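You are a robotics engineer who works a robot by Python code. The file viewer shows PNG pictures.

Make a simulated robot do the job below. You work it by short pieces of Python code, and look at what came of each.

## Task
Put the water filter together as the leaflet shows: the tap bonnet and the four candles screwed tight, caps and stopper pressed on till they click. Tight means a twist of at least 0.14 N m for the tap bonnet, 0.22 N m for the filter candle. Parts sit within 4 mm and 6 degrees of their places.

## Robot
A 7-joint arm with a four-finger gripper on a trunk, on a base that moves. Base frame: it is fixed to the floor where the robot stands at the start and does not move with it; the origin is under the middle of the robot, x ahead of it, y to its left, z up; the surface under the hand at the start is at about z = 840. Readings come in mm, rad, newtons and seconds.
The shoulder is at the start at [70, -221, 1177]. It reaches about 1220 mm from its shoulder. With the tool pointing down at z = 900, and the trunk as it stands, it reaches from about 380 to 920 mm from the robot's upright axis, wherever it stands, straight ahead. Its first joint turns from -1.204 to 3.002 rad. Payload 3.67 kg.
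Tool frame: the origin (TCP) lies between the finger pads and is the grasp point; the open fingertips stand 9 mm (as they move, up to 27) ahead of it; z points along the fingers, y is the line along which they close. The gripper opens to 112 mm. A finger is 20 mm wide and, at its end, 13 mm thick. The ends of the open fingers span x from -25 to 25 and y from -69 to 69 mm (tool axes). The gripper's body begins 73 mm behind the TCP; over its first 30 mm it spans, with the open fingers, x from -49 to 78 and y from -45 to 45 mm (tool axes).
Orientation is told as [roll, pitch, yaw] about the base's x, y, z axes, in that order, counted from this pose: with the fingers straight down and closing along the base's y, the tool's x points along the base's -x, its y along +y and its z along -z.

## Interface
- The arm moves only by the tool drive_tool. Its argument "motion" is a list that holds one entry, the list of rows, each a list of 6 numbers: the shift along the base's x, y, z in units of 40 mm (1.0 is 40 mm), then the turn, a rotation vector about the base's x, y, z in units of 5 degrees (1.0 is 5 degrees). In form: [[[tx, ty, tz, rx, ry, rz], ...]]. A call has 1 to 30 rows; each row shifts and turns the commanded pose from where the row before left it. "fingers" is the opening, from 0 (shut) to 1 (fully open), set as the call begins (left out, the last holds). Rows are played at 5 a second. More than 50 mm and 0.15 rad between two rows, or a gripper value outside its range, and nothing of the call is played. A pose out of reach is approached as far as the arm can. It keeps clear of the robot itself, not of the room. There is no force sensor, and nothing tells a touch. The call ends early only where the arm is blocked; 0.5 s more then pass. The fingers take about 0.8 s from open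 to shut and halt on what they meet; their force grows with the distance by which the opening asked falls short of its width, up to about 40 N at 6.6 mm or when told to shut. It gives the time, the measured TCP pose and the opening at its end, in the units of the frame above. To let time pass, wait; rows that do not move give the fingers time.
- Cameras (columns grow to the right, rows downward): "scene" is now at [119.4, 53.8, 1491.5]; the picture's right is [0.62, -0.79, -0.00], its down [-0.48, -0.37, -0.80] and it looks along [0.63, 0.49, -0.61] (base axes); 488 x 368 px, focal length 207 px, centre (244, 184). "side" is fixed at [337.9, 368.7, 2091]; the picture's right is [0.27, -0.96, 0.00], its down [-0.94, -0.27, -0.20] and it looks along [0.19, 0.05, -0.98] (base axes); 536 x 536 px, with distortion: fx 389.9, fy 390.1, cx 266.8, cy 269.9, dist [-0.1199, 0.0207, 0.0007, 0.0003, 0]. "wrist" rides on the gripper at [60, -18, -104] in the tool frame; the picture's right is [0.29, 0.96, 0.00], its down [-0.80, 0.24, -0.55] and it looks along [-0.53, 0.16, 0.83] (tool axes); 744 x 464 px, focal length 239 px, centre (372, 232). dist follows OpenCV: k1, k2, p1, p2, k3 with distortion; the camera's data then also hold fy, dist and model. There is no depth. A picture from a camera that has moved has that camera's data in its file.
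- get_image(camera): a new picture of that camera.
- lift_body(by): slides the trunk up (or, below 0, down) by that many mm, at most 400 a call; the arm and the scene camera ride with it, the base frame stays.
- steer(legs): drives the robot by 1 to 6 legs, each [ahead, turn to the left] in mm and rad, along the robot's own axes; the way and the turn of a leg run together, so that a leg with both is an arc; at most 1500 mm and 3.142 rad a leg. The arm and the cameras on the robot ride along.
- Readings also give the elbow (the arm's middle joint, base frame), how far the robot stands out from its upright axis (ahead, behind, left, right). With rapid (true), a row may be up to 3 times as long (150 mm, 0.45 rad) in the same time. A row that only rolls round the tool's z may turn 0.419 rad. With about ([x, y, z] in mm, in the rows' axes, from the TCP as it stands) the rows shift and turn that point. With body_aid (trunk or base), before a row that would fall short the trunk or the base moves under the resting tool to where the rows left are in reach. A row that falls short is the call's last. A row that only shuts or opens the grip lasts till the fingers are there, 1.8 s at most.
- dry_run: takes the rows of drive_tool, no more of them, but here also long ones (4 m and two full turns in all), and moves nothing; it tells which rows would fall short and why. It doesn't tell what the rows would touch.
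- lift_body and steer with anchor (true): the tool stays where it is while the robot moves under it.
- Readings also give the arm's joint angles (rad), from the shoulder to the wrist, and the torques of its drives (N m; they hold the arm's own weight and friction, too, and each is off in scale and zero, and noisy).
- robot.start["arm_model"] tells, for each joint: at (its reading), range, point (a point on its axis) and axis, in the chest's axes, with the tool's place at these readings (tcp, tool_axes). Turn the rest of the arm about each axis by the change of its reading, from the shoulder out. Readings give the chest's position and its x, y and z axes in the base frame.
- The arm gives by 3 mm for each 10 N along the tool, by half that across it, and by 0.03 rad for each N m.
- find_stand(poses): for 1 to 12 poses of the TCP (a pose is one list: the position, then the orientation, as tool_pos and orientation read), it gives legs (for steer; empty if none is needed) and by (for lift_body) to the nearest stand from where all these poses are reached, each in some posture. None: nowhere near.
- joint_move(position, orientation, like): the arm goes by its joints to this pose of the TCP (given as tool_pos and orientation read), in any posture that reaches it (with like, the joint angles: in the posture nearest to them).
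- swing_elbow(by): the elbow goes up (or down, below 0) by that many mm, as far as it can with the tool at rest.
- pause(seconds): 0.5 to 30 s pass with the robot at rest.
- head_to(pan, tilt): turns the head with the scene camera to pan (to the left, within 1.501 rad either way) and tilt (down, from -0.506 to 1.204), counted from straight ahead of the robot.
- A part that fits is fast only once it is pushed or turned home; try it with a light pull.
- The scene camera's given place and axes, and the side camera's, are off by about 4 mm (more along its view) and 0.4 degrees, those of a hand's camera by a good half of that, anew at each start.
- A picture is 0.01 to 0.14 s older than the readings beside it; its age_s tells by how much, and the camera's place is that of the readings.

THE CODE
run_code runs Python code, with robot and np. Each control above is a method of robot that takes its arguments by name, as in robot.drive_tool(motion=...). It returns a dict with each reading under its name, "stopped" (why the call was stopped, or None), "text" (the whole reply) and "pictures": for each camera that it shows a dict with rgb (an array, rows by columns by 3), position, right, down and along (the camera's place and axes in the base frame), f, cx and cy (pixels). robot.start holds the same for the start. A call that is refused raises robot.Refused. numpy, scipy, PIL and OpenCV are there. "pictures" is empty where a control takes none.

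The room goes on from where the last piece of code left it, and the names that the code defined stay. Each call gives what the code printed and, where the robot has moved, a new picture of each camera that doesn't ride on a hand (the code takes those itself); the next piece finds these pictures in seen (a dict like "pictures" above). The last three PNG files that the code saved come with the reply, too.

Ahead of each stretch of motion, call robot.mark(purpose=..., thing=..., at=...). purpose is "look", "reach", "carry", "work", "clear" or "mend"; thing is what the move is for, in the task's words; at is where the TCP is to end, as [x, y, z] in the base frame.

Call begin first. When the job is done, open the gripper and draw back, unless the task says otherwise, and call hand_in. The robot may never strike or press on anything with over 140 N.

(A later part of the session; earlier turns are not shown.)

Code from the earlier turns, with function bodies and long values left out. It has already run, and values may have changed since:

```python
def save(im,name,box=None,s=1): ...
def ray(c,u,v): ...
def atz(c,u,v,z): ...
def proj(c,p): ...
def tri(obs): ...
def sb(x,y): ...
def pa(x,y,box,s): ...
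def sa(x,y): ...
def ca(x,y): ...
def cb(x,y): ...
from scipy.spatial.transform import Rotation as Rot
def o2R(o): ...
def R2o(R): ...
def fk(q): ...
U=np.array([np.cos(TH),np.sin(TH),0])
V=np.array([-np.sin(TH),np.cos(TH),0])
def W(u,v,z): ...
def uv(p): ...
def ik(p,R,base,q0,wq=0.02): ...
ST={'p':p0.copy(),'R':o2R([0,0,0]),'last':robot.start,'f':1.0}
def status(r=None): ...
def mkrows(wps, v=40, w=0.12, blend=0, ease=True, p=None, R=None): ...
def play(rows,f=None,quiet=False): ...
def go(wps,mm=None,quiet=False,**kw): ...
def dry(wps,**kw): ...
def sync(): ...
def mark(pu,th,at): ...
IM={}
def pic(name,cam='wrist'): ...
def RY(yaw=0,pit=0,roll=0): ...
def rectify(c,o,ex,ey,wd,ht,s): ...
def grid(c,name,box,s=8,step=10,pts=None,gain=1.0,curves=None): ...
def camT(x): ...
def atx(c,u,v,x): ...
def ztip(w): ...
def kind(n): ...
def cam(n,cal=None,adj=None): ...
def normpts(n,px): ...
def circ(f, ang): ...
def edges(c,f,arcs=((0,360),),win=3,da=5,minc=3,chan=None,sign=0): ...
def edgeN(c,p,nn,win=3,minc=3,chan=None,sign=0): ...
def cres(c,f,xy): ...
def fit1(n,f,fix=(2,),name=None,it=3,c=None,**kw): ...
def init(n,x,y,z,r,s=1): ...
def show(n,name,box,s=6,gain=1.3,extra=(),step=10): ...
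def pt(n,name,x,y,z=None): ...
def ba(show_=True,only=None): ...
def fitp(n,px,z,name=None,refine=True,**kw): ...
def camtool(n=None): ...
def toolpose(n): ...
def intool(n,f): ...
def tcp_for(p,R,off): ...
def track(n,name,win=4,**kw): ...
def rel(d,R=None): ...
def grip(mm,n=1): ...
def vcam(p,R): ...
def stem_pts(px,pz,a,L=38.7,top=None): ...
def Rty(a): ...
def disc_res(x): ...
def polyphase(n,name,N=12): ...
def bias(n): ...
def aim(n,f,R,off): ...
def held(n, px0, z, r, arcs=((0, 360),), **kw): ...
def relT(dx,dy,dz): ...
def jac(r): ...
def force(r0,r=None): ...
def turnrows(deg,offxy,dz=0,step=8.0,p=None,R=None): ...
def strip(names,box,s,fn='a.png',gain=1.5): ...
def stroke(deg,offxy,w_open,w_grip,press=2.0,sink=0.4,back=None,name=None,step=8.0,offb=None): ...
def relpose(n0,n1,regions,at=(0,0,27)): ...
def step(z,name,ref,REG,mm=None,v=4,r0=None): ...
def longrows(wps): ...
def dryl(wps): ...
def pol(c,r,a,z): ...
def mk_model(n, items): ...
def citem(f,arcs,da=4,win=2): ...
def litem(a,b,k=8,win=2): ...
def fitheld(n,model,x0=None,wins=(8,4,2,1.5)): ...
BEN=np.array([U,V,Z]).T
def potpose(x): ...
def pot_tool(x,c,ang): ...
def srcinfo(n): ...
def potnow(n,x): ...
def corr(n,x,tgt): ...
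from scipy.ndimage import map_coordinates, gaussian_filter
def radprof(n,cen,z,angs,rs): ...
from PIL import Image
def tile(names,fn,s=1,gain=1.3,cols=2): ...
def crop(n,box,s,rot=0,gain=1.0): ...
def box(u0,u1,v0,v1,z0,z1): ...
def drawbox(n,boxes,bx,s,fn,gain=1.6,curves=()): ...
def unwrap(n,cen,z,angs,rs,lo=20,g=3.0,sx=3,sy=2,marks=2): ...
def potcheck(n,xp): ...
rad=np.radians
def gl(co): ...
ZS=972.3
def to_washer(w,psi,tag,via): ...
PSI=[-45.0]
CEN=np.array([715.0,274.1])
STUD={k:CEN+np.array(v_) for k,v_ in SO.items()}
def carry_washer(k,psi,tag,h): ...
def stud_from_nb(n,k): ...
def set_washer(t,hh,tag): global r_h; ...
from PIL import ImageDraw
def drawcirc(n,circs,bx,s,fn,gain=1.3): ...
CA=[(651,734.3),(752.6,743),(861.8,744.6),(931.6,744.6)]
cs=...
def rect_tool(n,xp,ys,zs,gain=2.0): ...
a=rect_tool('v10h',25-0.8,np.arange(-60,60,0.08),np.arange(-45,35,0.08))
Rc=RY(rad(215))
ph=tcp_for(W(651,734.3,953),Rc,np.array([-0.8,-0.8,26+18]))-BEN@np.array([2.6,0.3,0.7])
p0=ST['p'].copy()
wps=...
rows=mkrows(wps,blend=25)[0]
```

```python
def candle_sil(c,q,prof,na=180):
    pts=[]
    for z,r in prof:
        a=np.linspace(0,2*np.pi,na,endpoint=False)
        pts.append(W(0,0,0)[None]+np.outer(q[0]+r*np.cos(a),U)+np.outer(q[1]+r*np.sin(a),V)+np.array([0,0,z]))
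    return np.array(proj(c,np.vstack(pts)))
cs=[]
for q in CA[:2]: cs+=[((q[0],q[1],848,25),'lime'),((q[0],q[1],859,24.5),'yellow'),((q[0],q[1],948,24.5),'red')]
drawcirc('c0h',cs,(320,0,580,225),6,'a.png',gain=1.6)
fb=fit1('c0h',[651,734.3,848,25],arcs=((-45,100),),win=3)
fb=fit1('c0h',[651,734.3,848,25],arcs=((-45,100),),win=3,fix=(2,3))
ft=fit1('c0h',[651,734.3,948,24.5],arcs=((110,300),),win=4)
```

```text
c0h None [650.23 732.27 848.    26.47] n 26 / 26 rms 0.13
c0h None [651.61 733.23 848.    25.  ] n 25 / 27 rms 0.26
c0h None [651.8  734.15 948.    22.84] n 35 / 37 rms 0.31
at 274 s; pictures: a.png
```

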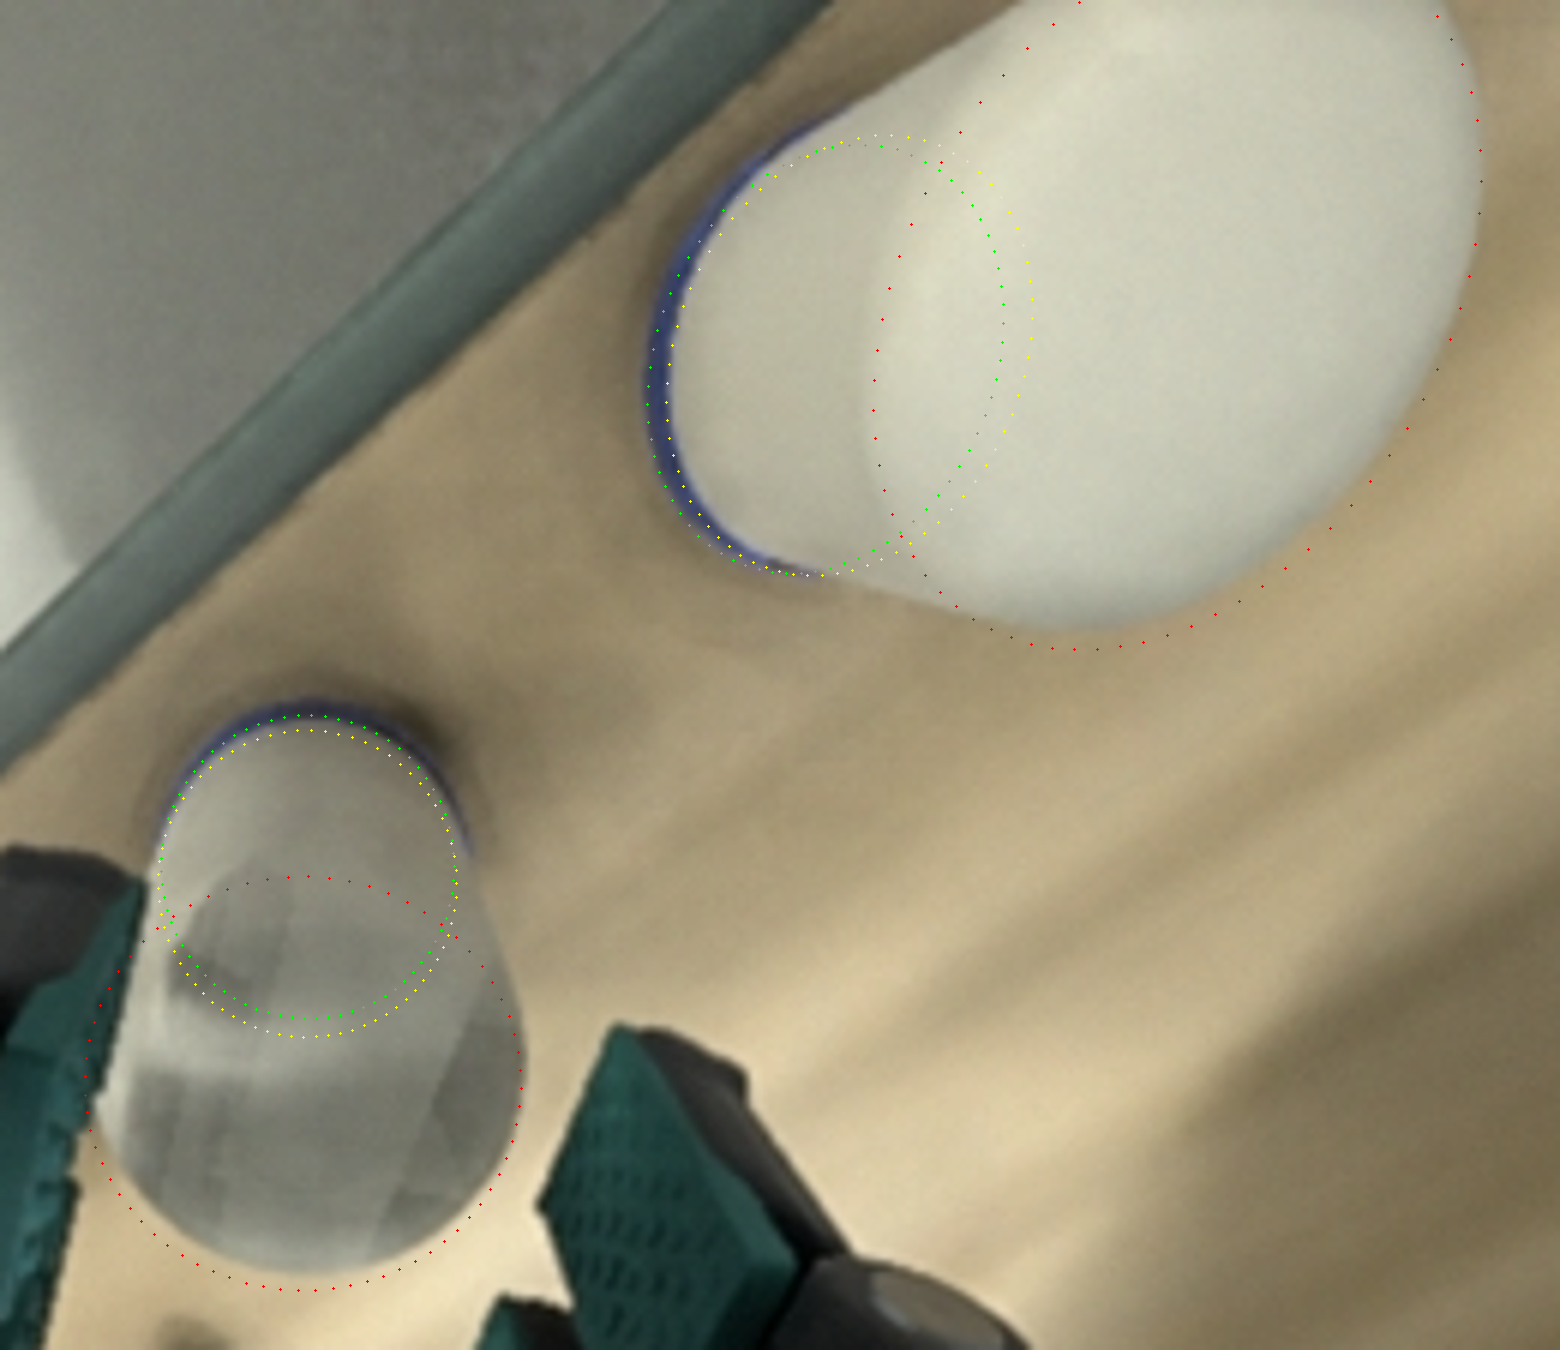

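```python
from scipy.spatial import ConvexHull
from scipy.optimize import least_squares
def prof(rb,zt,rho,rbase,z0=848.0,hb=11.0):
    P=[(z0,rbase),(z0+hb,rbase)]
    for a in np.linspace(0,np.pi/2,7): P.append((zt-rho+rho*np.sin(a),rb-rho+rho*np.cos(a)))
    return P
def hull_edges(c,g,pts,step=3,win=4,minc=8,mask=None):
    H=ConvexHull(pts); poly=pts[H.vertices]; poly=np.vstack([poly,poly[:1]])
    L=np.r_[0,np.cumsum(np.linalg.norm(np.diff(poly,axis=0),axis=1))]
    ss=np.arange(0,L[-1],step); Q=np.c_[np.interp(ss,L,poly[:,0]),np.interp(ss,L,poly[:,1])]
    Tn=np.roll(Q,-1,0)-np.roll(Q,1,0); N=np.c_[Tn[:,1],-Tn[:,0]]; N/=np.linalg.norm(N,axis=1)[:,None]
    out=[]; ts=np.arange(-win,win+.01,0.25)
    for q,n_ in zip(Q,N):
        if not(5<q[0]<738 and 5<q[1]<458) or (mask and not mask(q)): continue
        pr=np.stack([map_coordinates(g[...,k],[q[1]+ts*n_[1],q[0]+ts*n_[0]],order=1) for k in range(3)],1)
        gr=np.linalg.norm(gaussian_filter(np.gradient(pr,axis=0),(2,0)),axis=1)*4
        i=gr.argmax()
        if gr[i]<minc or i in(0,len(ts)-1): continue
        d=(gr[i-1]-gr[i+1])/(2*(gr[i-1]-2*gr[i]+gr[i+1])+1e-9)
        out.append(q+(ts[i]+d*0.25)*n_)
    return np.array(out)
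def hull_res(pts,E):
    eq=ConvexHull(pts).equations
    return (E@eq[:,:2].T+eq[:,2]).max(1)
views=[('v0',0,None),('v0',1,None),('v0',2,None),('v0',3,lambda q:q[1]<315 and q[0]>500),('c0h',0,lambda q:q[0]>346 or q[1]>190),('c0h',1,None)]
x=np.r_[np.ravel(CA),25.0,951,6,26.2]
cams={n:cam(n) for n in('v0','c0h')}
for it in range(3):
    Es=[hull_edges(cams[n],IM[n]['rgb'].astype(float),candle_sil(cams[n],x[2*k:2*k+2],prof(*x[8:12])),mask=m,win=4-it) for n,k,m in views]
    def fun(x):
        return np.concatenate([hull_res(candle_sil(cams[n],x[2*k:2*k+2]+(x[12:14] if n=='c0h' else 0),prof(*x[8:12])),E) for (n,k,m),E in zip(views,Es)]+[x[12:14]/1.0])
    r_=least_squares(fun,np.r_[x[:12],0,0],loss='soft_l1',f_scale=0.3,diff_step=None,x_scale=1.0); x=r_.x
    print(x.round(2),np.median(np.abs(r_.fun)).round(2),len(r_.fun))
CX=x.copy()
```

```text
[651.12 732.95 751.95 742.33 862.58 743.31 928.46 734.67  24.83 957.52  14.81  24.19   1.37   2.1 ] 0.23 341
[650.97 733.11 751.79 742.03 862.46 743.16 931.15 740.43  24.64 957.91  15.56  23.91   1.42   1.57] 0.28 304
[650.95 733.14 751.73 742.07 862.4  743.36 931.08 740.4   24.43 957.79  15.11  24.05   0.8    0.65] 0.26 260
at 274 s; pictures: none, as the robot has not moved
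```

```python
def prof2(rb,ze,hd,z0=848.0,hb=11.0):
    P=[(z0+hb,rb)]
    for a in np.linspace(0,np.pi/2*0.98,10): P.append((ze+hd*np.sin(a),rb*np.cos(a)))
    return P
x=np.r_[CX[:8],24.6,945,10,0,0]
for it in range(3):
    Es=[hull_edges(cams[n],IM[n]['rgb'].astype(float),candle_sil(cams[n],x[2*k:2*k+2]+(x[11:13] if n=='c0h' else 0),prof2(*x[8:11])),mask=m,win=2.5-it*.5,minc=4,step=2) for n,k,m in views]
    def fun(x):
        return np.concatenate([hull_res(candle_sil(cams[n],x[2*k:2*k+2]+(x[11:13] if n=='c0h' else 0),prof2(*x[8:11])),E) for (n,k,m),E in zip(views,Es)]+[x[11:13]/1.0])
    r_=least_squares(fun,x,loss='soft_l1',f_scale=0.3); x=r_.x
    print(x.round(2),np.median(np.abs(r_.fun)).round(2),len(r_.fun))
CX=x.copy()
def drawsil(n,items,bx,s,fn,gain=1.3):
    im=crop(n,bx,s,0,gain); d=ImageDraw.Draw(im)
    for pts,col in items:
        poly=pts[ConvexHull(pts).vertices]
        for q in (poly+0.5-np.array(bx[:2]))*s: d.ellipse([q[0]-.8,q[1]-.8,q[0]+.8,q[1]+.8],fill=col)
    im.save(fn)
drawsil('v0',[(candle_sil(cams['v0'],x[2*k:2*k+2],prof2(*x[8:11]),60),'red') for k in range(4)],(540,155,710,280),8,'a.png')
```

```text
[650.97 736.03 751.8  744.33 863.51 745.99 933.13 743.98  24.72 941.77  17.17   1.16  -1.72] 0.29 416
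[650.91 735.5  752.04 744.48 863.43 745.7  932.92 743.6   24.6  944.07  13.87   1.58  -0.57] 0.21 477
[650.95 735.63 752.36 744.78 863.54 745.85 933.18 743.85  24.77 943.47  14.6    1.45  -0.74] 0.18 542
at 274 s; pictures: a.png
```

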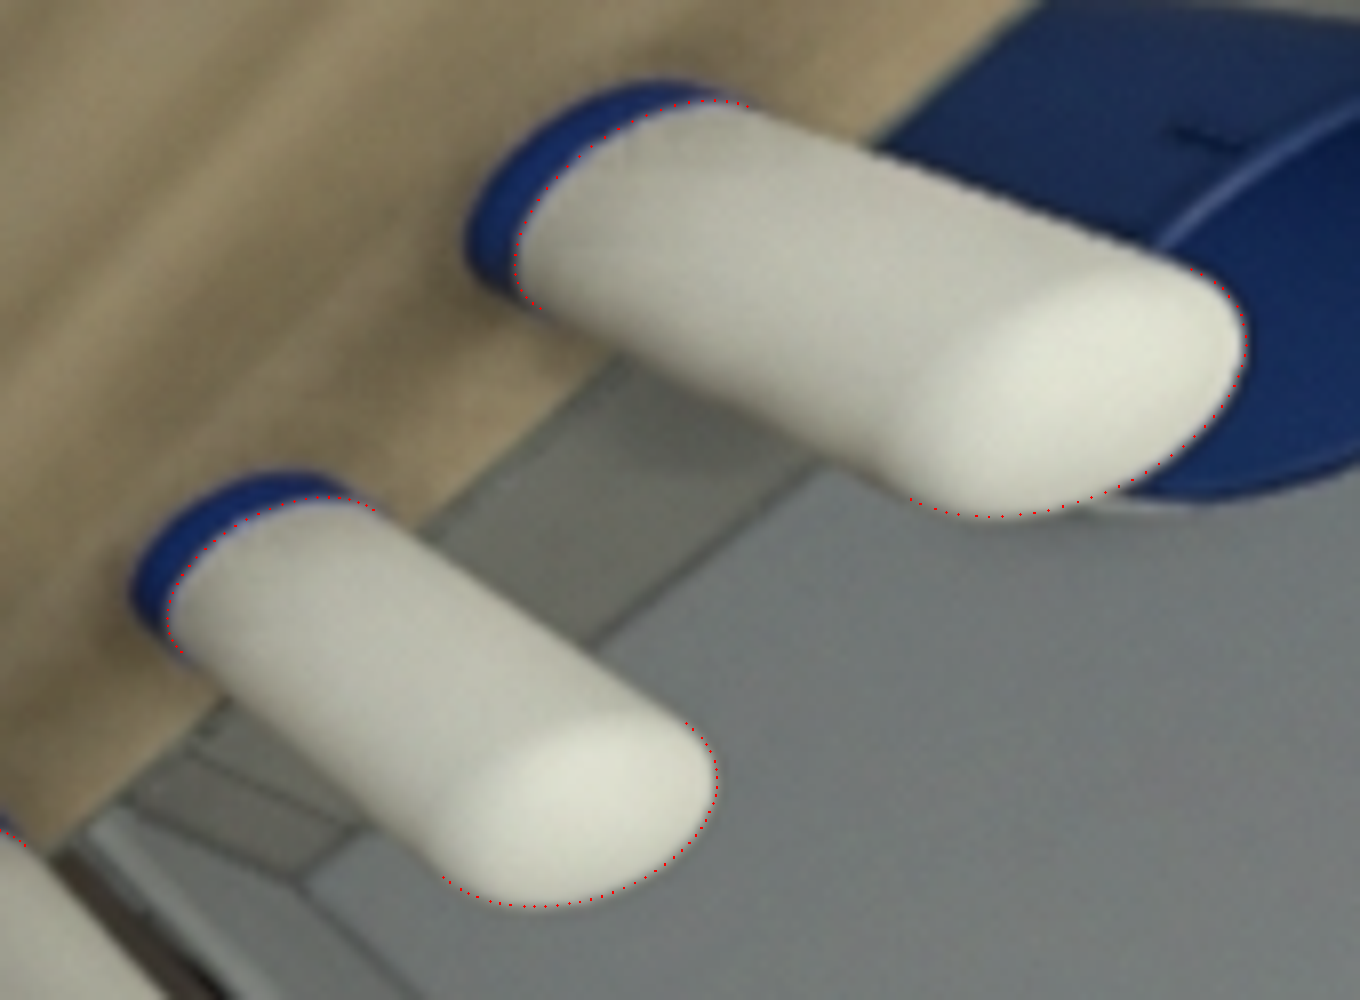

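```python
CG=np.array([-0.8,-0.8])
ZT=ztip(48); print(ZT)
OFFC=np.array([CG[0],CG[1],ZT+85.0])   # candle base in tool
pg=aim('c0h',[652.0,734.4,848.0],Rc,OFFC); print(uv(pg))
p0=ST['p'].copy()
go([(p0+[0,0,-4],None),(pg,Rc)],mm=62,v=10)
pic('c0o')
grip(0,1); pic('c0g')
strip(['c0o','c0g'],(300,100,450,290),5,gain=1.6)
```

```text
26.272451396251675
[650.80504122 734.82243791 958.13264132]
t 275.9 uvz [652.8 734.1 959.5] cmd [650.8 734.8 958.1] o [-0.004 -0.004 -2.239] dR [-0.001  0.006 -0.005] open 62.0 stopped None
  q [1.688, 0.058, 1.197, 1.695, -1.489, -1.192, -2.028] tq [47.81, 1.3, 18.6, -2.56, 0.13, 0.18, -0.15] chest z 1306.8
t 276.9 uvz [652.1 735.1 959.8] cmd [650.8 734.8 958.1] o [ 0.     0.    -2.236] dR [ 0.     0.    -0.002] open 47.9 stopped None
  q [1.677, 0.059, 1.204, 1.696, -1.506, -1.203, -2.023] tq [47.67, 0.61, 16.5, -2.12, 0.24, -0.01, -0.17] chest z 1310.7
at 277 s; pictures: scene, side, a.png
```

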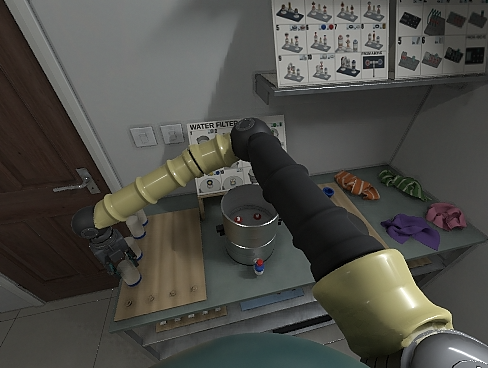

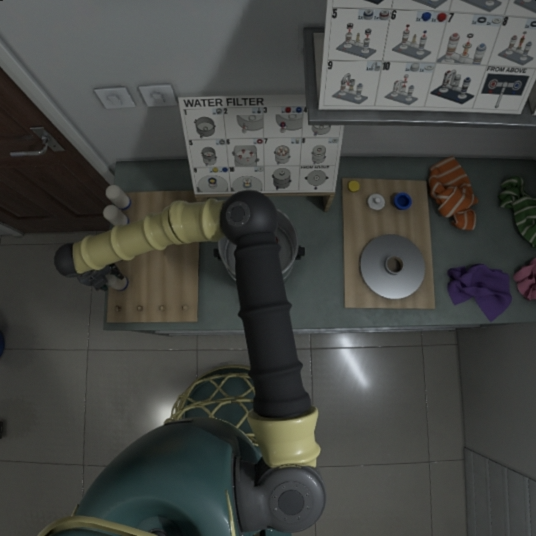

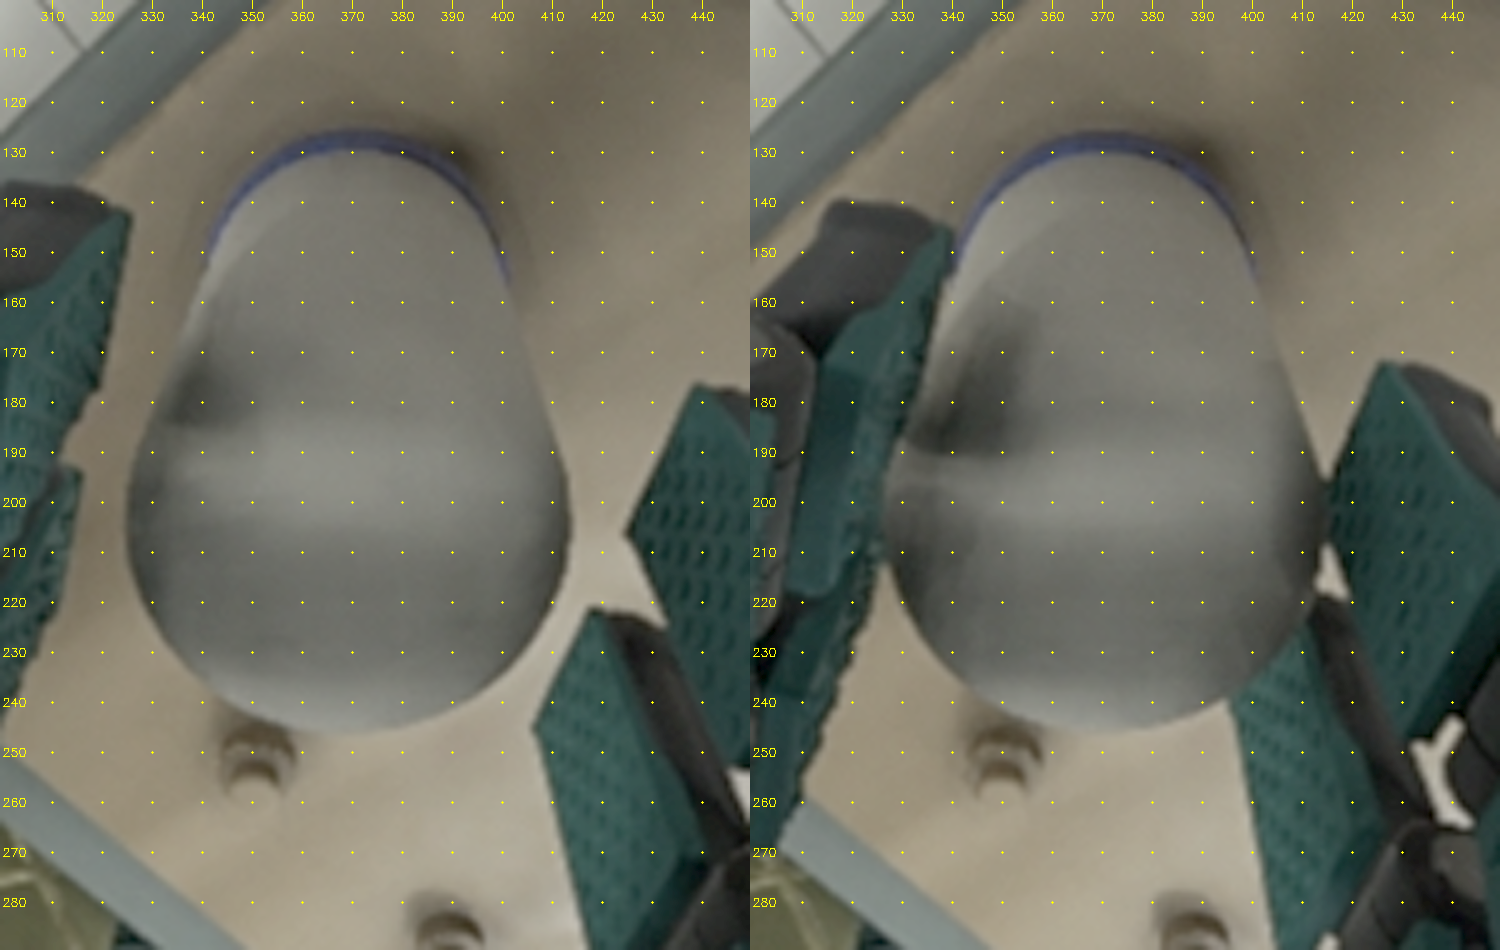

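```python
def candle_in_tool(n,zb):
    # blue base: lower edge (camera side) and the line between blue and white
    c=camtool(); g=IM[n]['rgb'].astype(float)
    blue=g[...,2]-0.5*(g[...,0]+g[...,1])
    blue=blue/(g.mean(2)+20)
    E=[]
    for a in np.radians(np.arange(-85,50,4.0)):
        rs=np.arange(20,32,0.1)
        P=np.c_[-0.8+rs*np.cos(a),-0.8+rs*np.sin(a),np.full(len(rs),zb-5.5)]
        px=np.array(proj(c,P)); b=map_coordinates(blue,[px[:,1],px[:,0]],order=1)
        b=b-np.median(b); i=b.argmax()
        if b[i]<0.05: continue
        w=np.clip(b-0.4*b[i],0,None); r=(w*rs).sum()/w.sum()
        E.append((-0.8+r*np.cos(a),-0.8+r*np.sin(a)))
    E=np.array(E)
    f=least_squares(lambda x:np.hypot(E[:,0]-x[0],E[:,1]-x[1])-x[2],[-0.8,-0.8,25.5],loss='soft_l1',f_scale=0.2).x
    f2=least_squares(lambda x:np.hypot(E[:,0]-x[0],E[:,1]-x[1])-RBASE[0],[-0.8,-0.8],loss='soft_l1',f_scale=0.2).x
    print(n,'base in tool',f.round(2),'fixed r',f2.round(2),len(E))
    return f2
RBASE=[25.4]
zb=intool('c0g',[652,734.4,848])[2]; print(zb, intool('c0g',[652,734.4,848]))
candle_in_tool('c0g',zb); candle_in_tool('c0o',zb)
RD=RY(rad(232))
ph=tcp_for(W(*STUD['D'],ZS+8),RD,np.array([-0.8,-0.8,zb]))-BEN@np.array([2.8,0.3,0.5])
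p0=ST['p'].copy(); q=uv(p0)
wps=[(p0+[0,0,60],None),(W(q[0],q[1]-60,1150),RY(rad(217))),(W(660,480,1228),RY(rad(223))),(ph+[0,0,140],RD),(ph+[0,0,90],RD),(ph,RD)]
dry(wps,blend=25); print(uv(ph))
```

```text
111.88902900574774 [ -0.77813192  -0.95347362 111.88902901]
c0g base in tool [-1.63 -0.63 26.22] fixed r [-0.7  -0.95] 33
c0o base in tool [-1.09 -0.53 26.15] fixed r [-0.23 -0.83] 33
23 every row is in reach
[ 673.32293778  233.93787942 1091.68902901]
at 277 s; pictures: scene, side
```

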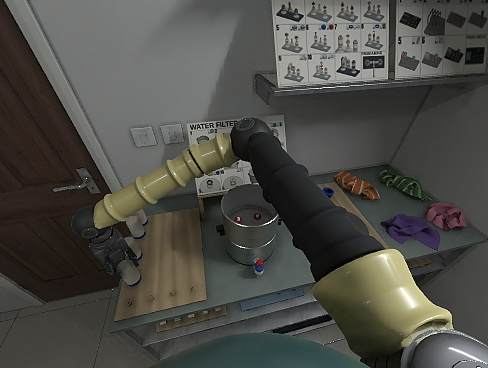

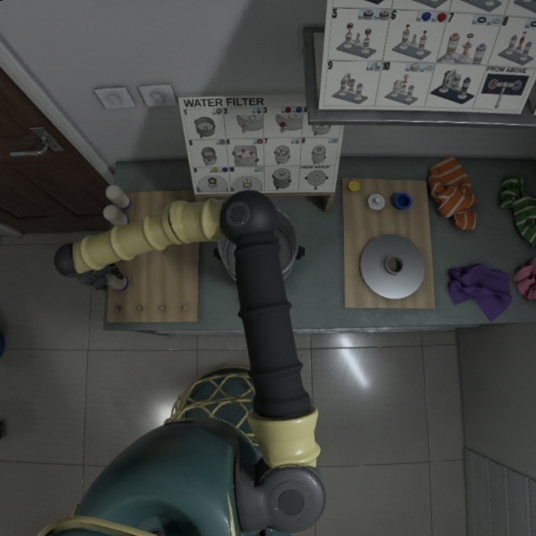

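```python
RBASE[0]=25.5
mark('carry','filter candle',ph-[0,0,12])
go([(p0+[0,0,12],None)],v=8,quiet=True)
go(wps,blend=25); PSI[0]=232
pic('c1')
hb=candle_in_tool('c1',zb)
grid(IM['c1'],'a.png',(130,0,620,330),s=3,step=50,gain=1.6)
```

```text
t 282.7 uvz [ 677.1  233.1 1093.6] cmd [ 673.3  233.9 1091.7] o [ 0.002 -0.003 -1.945] dR [-0.004 -0.001 -0.008] open 47.9 stopped None
  q [1.859, 1.121, 1.257, 2.232, -1.504, -1.456, -2.831] tq [32.99, -8.02, 16.42, -1.55, 0.15, 0.06, -0.17] chest z 1307.0
c1 base in tool [-4.25 -1.64 28.82] fixed r [-0.74 -1.74] 21
at 283 s; pictures: scene, side, a.png
```

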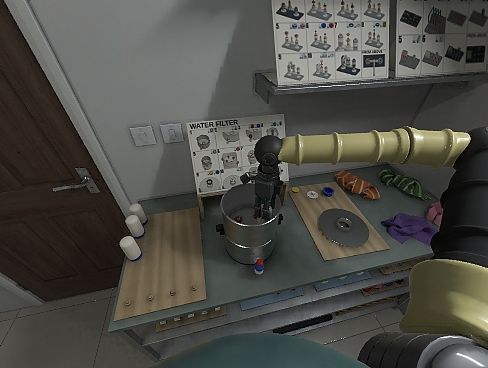

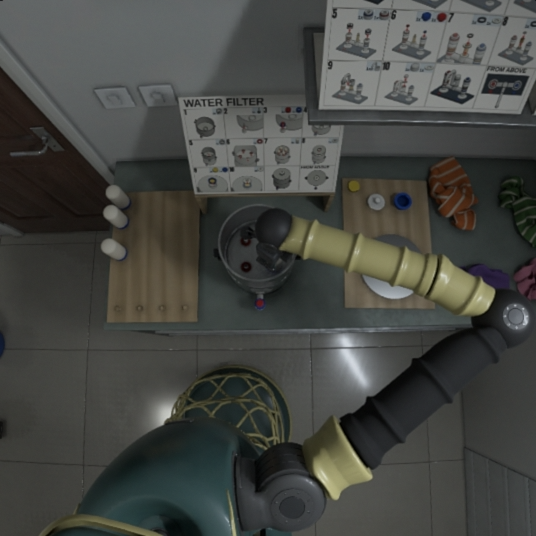

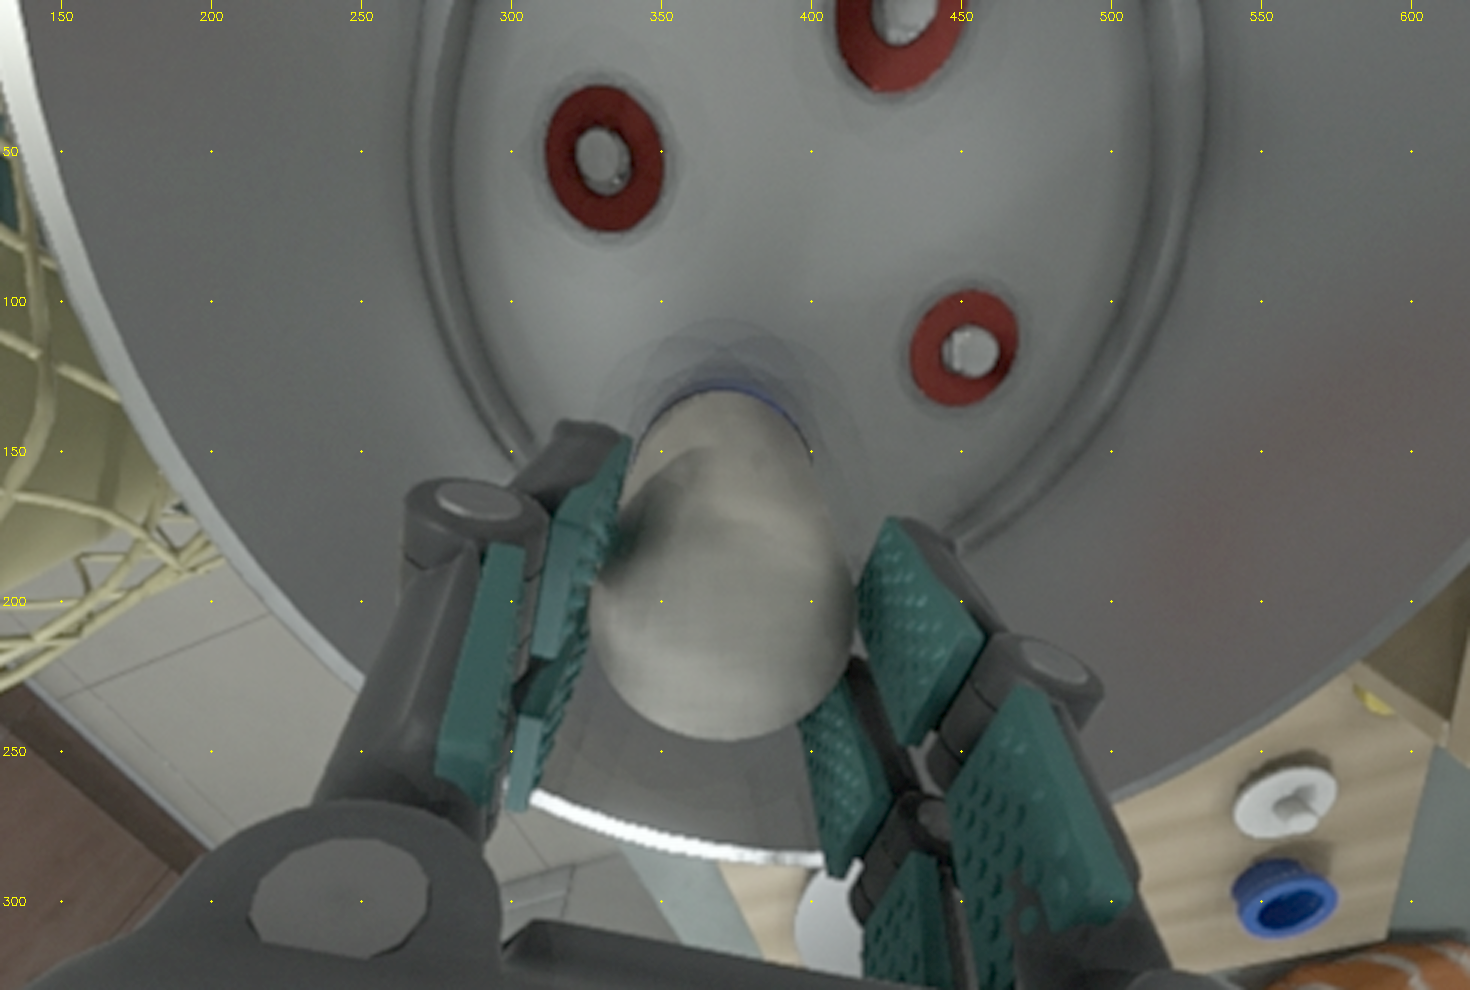

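```python
def candle_base(n,zb,arc=(-80,50),r=None,quiet=False):
    c=camtool(); g=IM[n]['rgb'].astype(float); ch=0.5*(g[...,0]+g[...,1])
    E=[]; rs=np.arange(20,30,0.1)
    for a in np.radians(np.arange(arc[0],arc[1],3.0)):
        P=np.c_[-0.8+rs*np.cos(a),-0.8+rs*np.sin(a),np.full(len(rs),zb-11.0)]
        px=np.array(proj(c,P)); b=map_coordinates(ch,[px[:,1],px[:,0]],order=3)
        gr=-gaussian_filter(np.gradient(b),3); i=gr.argmax()
        if gr[i]<0.3 or i<3 or i>len(rs)-4: continue
        E.append((-0.8+rs[i]*np.cos(a),-0.8+rs[i]*np.sin(a)))
    E=np.array(E)
    f=least_squares(lambda x:np.hypot(E[:,0]-x[0],E[:,1]-x[1])-x[2],[-0.8,-0.8,24.5],loss='soft_l1',f_scale=0.15).x
    f2=least_squares(lambda x:np.hypot(E[:,0]-x[0],E[:,1]-x[1])-RW_[0],[-0.8,-0.8],loss='soft_l1',f_scale=0.15).x
    if not quiet: print(n,'white edge',f.round(2),'fixed r',f2.round(2),len(E))
    return f2
RW_=[24.4]
for n in ('c0o','c0g','c1'): candle_base(n,zb)
def locate(n,k,use,rimarcs=((0,360),),draw=True):
    r_=[fit1(n,[*STUD[j],ZS,5.2],win=2.5) for j in use]
    w_=[]
    off=np.mean([f[:2]-STUD[j] for f,j in zip(r_,use)],0) if use else None
    if len(use)==2:
        d1=r_[0][:2]-r_[1][:2]; d0=STUD[use[0]]-STUD[use[1]]
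        ang=np.arctan2(np.cross(d0,d1),d0@d1); sc=np.linalg.norm(d1)/np.linalg.norm(d0)
        m0=(STUD[use[0]]+STUD[use[1]])/2; m1=(r_[0][:2]+r_[1][:2])/2
        Q=np.array([[np.cos(ang),-np.sin(ang)],[np.sin(ang),np.cos(ang)]])
        s_=m1+Q@(STUD[k]-m0); print('ang',np.degrees(ang).round(2),'scale',sc.round(4),'centre',(m1+Q@(CEN-m0)).round(2))
    elif use: s_=STUD[k]+off
    else: s_=STUD[k].copy()
    rim=fit1(n,[*CEN,1086.5,103.3],arcs=rimarcs,win=3)
    print('stud',s_.round(2),'tool',intool(n,[*s_,ZS]).round(2))
    if draw: show(n,'a.png',(120,0,640,320),s=3,gain=1.6,extra=r_+[np.array([*s_,ZS,5.0]),rim],step=20)
    return s_,rim
s_,rim=locate('c1','D','BC')
pT,RT=toolpose('c1'); print('tool',uv(pT).round(2),'axis',(BEN.T@RT[:,2]).round(4))
```

```text
c0o white edge [-0.65 -0.85 25.29] fixed r [ 0.36 -1.13] 44
c0g white edge [-0.95 -0.84 25.24] fixed r [ 0.  -1.1] 44
c1 white edge [-0.72 -0.87 24.92] fixed r [-0.14 -1.05] 44
c1 None [754.18 235.71 972.3    6.19] n 63 / 69 rms 0.42
c1 None [675.33 315.09 972.3    5.07] n 67 / 67 rms 0.13
ang -0.19 scale 0.9889 centre [714.76 275.4 ]
c1 None [ 715.45  274.71 1086.5   103.57] n 31 / 33 rms 0.18
stud [674.63 235.53] tool [  0.71  -3.75 120.16]
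tool [ 677.23  232.97 1092.47] axis [-0.0009 -0.0027 -1.    ]
at 283 s; pictures: a.png
```

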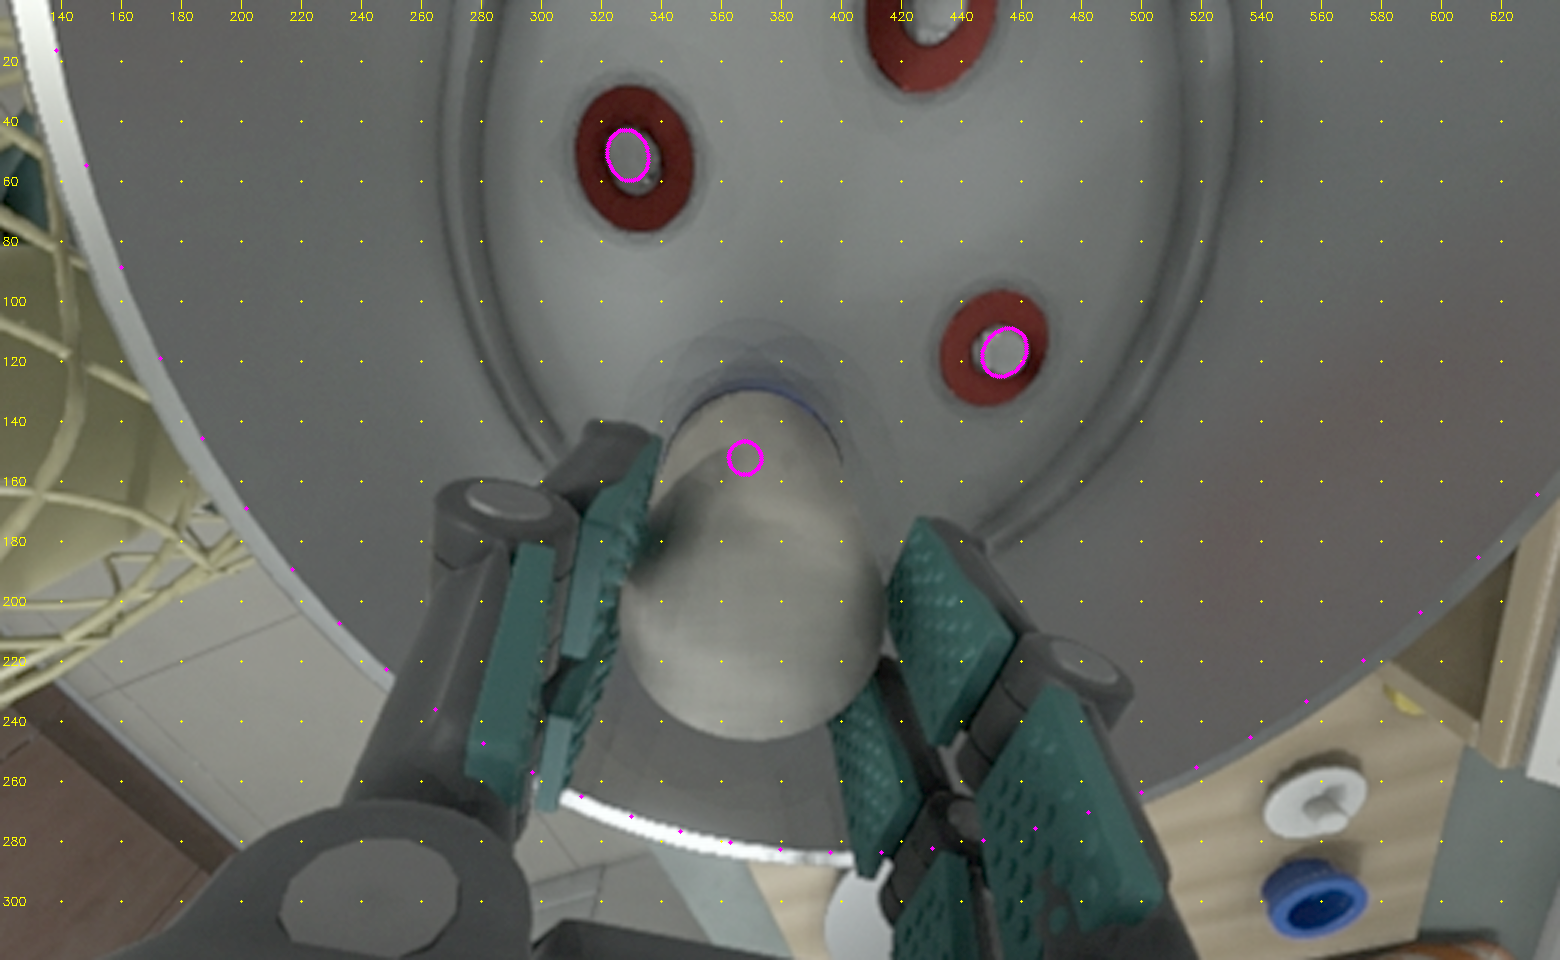

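```python
RW_[0]=25.1
def stud_fit(n,j,off=(0,0)):
    # match the stud's far outline (r=6 just under the chamfer) against the red washer
    c=cam(n); cp=uv(c['position']); q=STUD[j]+off
    a0=np.degrees(np.arctan2(q[1]-cp[1],q[0]-cp[0]))
    f=fit1(n,[*q,ZS-1.0,5.9],fix=(2,3),arcs=((a0-95,a0+95),),win=2.5)
    g=fit1(n,[*f[:2],ZS,5.0],fix=(2,3),win=1.0)
    return f,g
for j in 'BC': stud_fit('c1',j)
a=drawcirc('c1',[((754.85,234.85,ZS,5),'lime')],(435,98,475,135),16,None,1.8); b=drawcirc('c1',[((675.33,315.09,ZS,5),'lime')],(310,33,350,70),16,None,1.8)
T_=Image.new('RGB',(1290,600)); T_.paste(a,(0,0)); T_.paste(b,(645,0)); T_.save('a.png')
print(intool('c1',[675.0,235.1,ZS]))
```

```text
c1 None [754.8  234.98 971.3    5.9 ] n 38 / 38 rms 0.29
c1 None [755.1  234.37 972.3    5.  ] n 48 / 51 rms 0.3
c1 None [675.54 314.21 971.3    5.9 ] n 31 / 38 rms 0.36
c1 None [675.34 315.09 972.3    5.  ] n 70 / 70 rms 0.17
[  0.60109855  -3.18628885 120.16411068]
at 283 s; pictures: a.png
```

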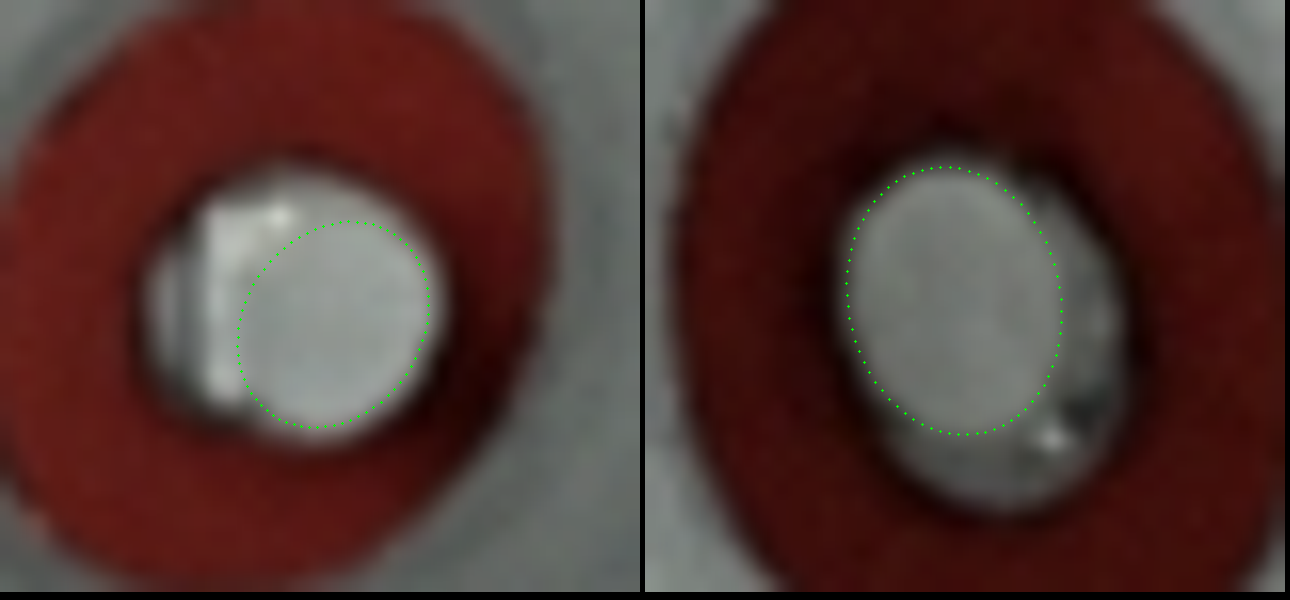

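```python
r_h=ST['last']
p1=relT(1.35,-2.35,-4)
go([(p1,None),(p1+[0,0,-7],None)],v=4)
pic('c2'); print(force(r_h)); candle_base('c2',zb)
def rimfit(n,z=1086.5):
    rim=fit1(n,[*CEN,z,103.4],win=3,fix=(2,)); return rim
rim=rimfit('c2'); fC=fit1('c2',[675.3,315.1,ZS,5.0],win=1.5,fix=(2,3)); print(intool('c2',[fC[0]-0.4,fC[1]-80,ZS]))
```

```text
t 283.8 uvz [ 676.7  237.1 1081.4] cmd [ 672.3  236.4 1080.7] o [ 0.001 -0.003 -1.945] dR [-0.003  0.    -0.008] open 47.9 stopped None
  q [1.848, 1.114, 1.244, 2.236, -1.52, -1.44, -2.82] tq [32.77, -9.48, 18.01, -2.06, 0.35, 0.07, -0.1] chest z 1307.0
[ 0.2 -0.8 -2.6]
c2 white edge [ 2.59 -0.   21.67] fixed r [-1.07 -0.58] 42
c2 None [ 715.82  274.65 1086.5   103.09] n 30 / 31 rms 0.25
c2 None [675.63 315.04 972.3    5.  ] n 50 / 63 rms 0.46
[ -0.90612485  -0.3624669  108.93972547]
at 284 s; pictures: scene, side
```

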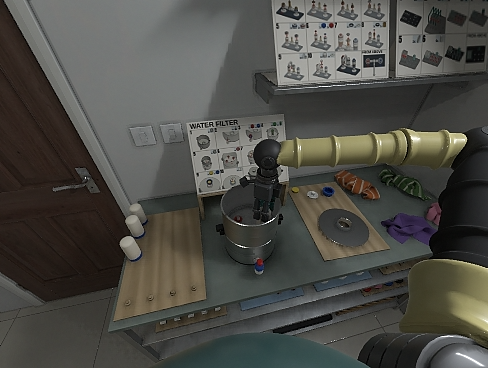

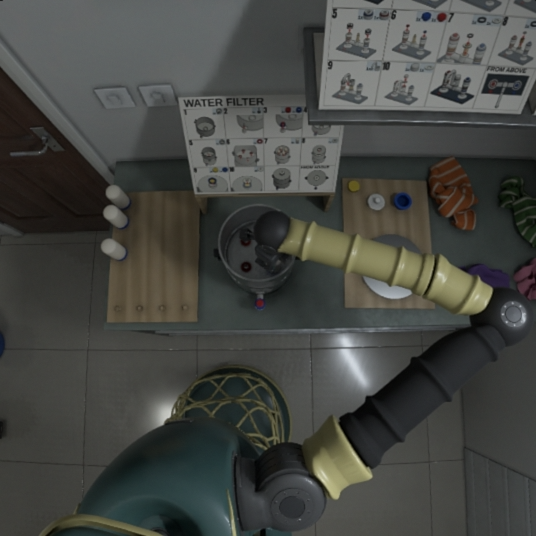

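```python
def zbase(n):
    pT,RT=toolpose(n); return uv(pT+RT@np.array([-0.8,-0.8,zb]))
go([rel((0,0,-4))],v=4)
pic('c3'); print(force(r_h)); candle_base('c3',zb); print(zbase('c2'),zbase('c3')); rimfit('c3')
```

```text
t 284.3 uvz [ 676.7  235.1 1077.1] cmd [ 672.3  236.4 1076.7] o [ 0.004 -0.005 -1.945] dR [-0.006 -0.002 -0.008] open 47.9 stopped None
  q [1.845, 1.112, 1.239, 2.236, -1.529, -1.436, -2.819] tq [32.31, -9.56, 16.69, -2.88, 0.45, 0.22, 0.09] chest z 1307.0
[-0.4 -1.1  0.2]
c3 white edge [ 2.56  0.22 21.97] fixed r [-0.78 -0.23] 40
[674.94656363 235.39225597 969.35023467] [675.29627578 234.15630517 965.27832549]
c3 None [ 716.34  274.75 1086.5   102.92] n 32 / 32 rms 0.24
at 284 s; pictures: scene, side
```

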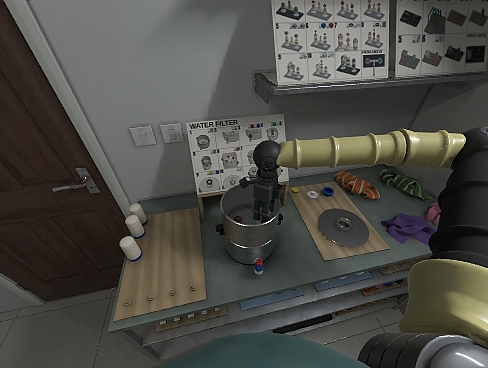

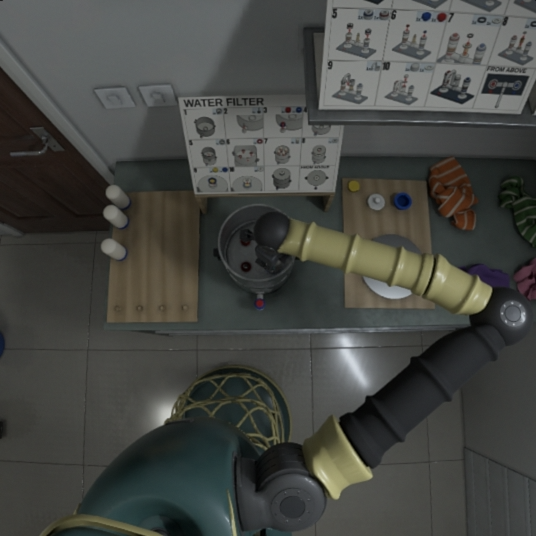

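```python
go([rel((0,0,-2.5))],v=4)
pic('c4'); print(force(r_h)); candle_base('c4',zb); print(zbase('c4')); rimfit('c4')
strip(['c1','c2','c4'],(320,100,420,260),5,gain=2)
```

```text
t 284.7 uvz [ 676.7  235.2 1077.1] cmd [ 672.3  236.4 1074.2] o [ 0.004 -0.005 -1.945] dR [-0.006 -0.002 -0.008] open 47.9 stopped None
  q [1.845, 1.112, 1.237, 2.236, -1.529, -1.435, -2.819] tq [30.33, -8.46, 15.83, -1.19, 0.47, 0.96, 0.0] chest z 1307.1
[-0.3 -3.7  3.7]
c4 white edge [ 3.5   0.42 21.1 ] fixed r [-0.76 -0.11] 40
[675.29663326 234.20711122 965.27784629]
c4 None [ 716.35  274.79 1086.5   102.92] n 31 / 33 rms 0.2
at 285 s; pictures: scene, side, a.png
```

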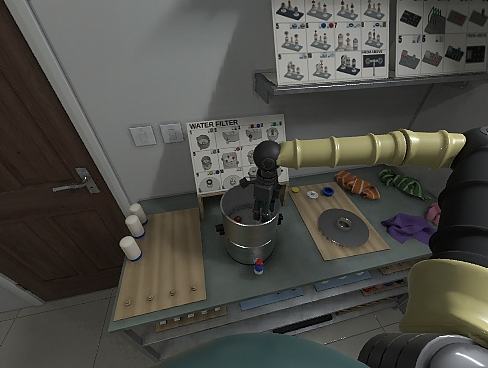

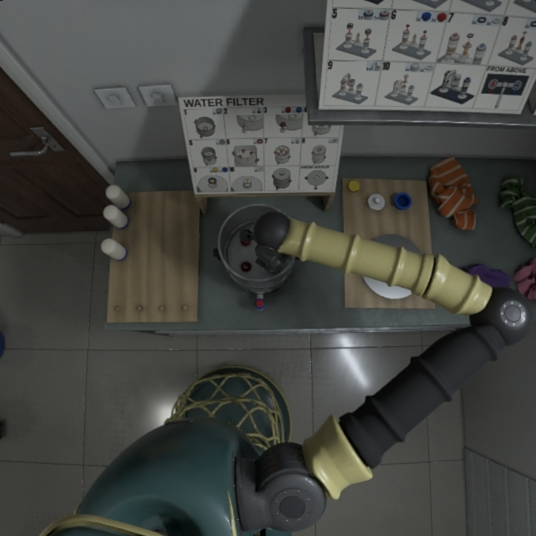

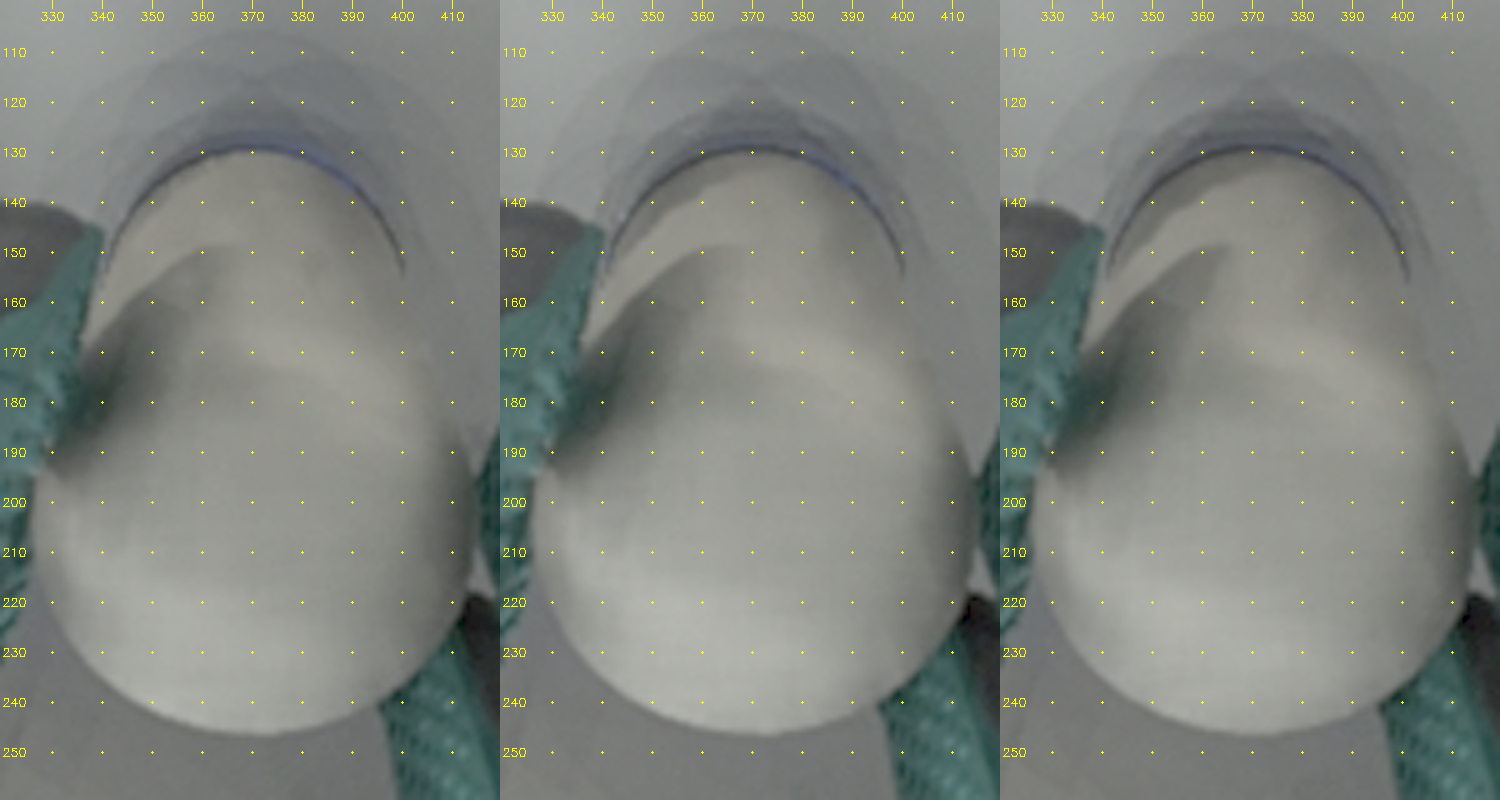

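```python
OFFG=np.array([-0.5,-0.5,0.0])
def posat(ax,psi,z):
    R=RY(rad(psi)); return W(ax[0],ax[1],z)-R@OFFG,R
def rows_from(poses):
    p,R=ST['p'],ST['R']; rows=[]
    for p1,R1 in poses:
        rv=Rot.from_matrix(R1@R.T).as_rotvec()
        rows.append([float(v_) for v_ in np.r_[(p1-p)/40,np.degrees(rv)/5]]); p,R=p1,R1
    return rows
def run_poses(poses,mm=None,quiet=False):
    rows=rows_from(poses)
    return play(rows,None if mm is None else mm/112,quiet)
import dis
print([ (i.opname,i.argval) for i in dis.get_instructions(play) if i.opname in('LOAD_CONST','STORE_SUBSCR','LOAD_GLOBAL','LOAD_ATTR')])
print([ (i.opname,i.argval) for i in dis.get_instructions(go) if i.opname in('LOAD_CONST','STORE_SUBSCR','LOAD_GLOBAL','LOAD_ATTR')])
```

```text
[('LOAD_GLOBAL', 'range'), ('LOAD_CONST', 0), ('LOAD_GLOBAL', 'len'), ('LOAD_CONST', 30), ('LOAD_CONST', 'fingers'), ('LOAD_GLOBAL', 'float'), ('LOAD_GLOBAL', 'robot'), ('LOAD_ATTR', 'drive_tool'), ('LOAD_CONST', ()), ('LOAD_CONST', 'motion'), ('LOAD_CONST', 30), ('LOAD_CONST', 30), ('LOAD_GLOBAL', 'ST'), ('LOAD_CONST', 'p'), ('LOAD_GLOBAL', 'np'), ('LOAD_ATTR', 'array'), ('LOAD_CONST', None), ('LOAD_CONST', 3), ('LOAD_CONST', 40), ('LOAD_GLOBAL', 'ST'), ('LOAD_CONST', 'p'), ('STORE_SUBSCR', None), ('LOAD_GLOBAL', 'Rot'), ('LOAD_ATTR', 'from_rotvec'), ('LOAD_GLOBAL', 'np'), ('LOAD_ATTR', 'array'), ('LOAD_CONST', 3), ('LOAD_CONST', None), ('LOAD_GLOBAL', 'np'), ('LOAD_ATTR', 'radians'), ('LOAD_CONST', 5), ('LOAD_ATTR', 'as_matrix'), ('LOAD_GLOBAL', 'ST'), ('LOAD_CONST', 'R'), ('LOAD_GLOBAL', 'ST'), ('LOAD_CONST', 'R'), ('STORE_SUBSCR', None), ('LOAD_GLOBAL', 'ST'), ('LOAD_CONST', 'last'), ('STORE_SUBSCR', None), ('LOAD_CONST', 'stopped'), ('LOAD_GLOBAL', 'print'), ('LOAD_CONST', 'STOPPED'), ('LOAD_CONST', 'text'), ('LOAD_GLOBAL',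 'status')]
[('LOAD_GLOBAL', 'mkrows'), ('LOAD_GLOBAL', 'play'), ('LOAD_CONST', None), ('LOAD_CONST', 112)]
at 285 s; pictures: none, as the robot has not moved
```

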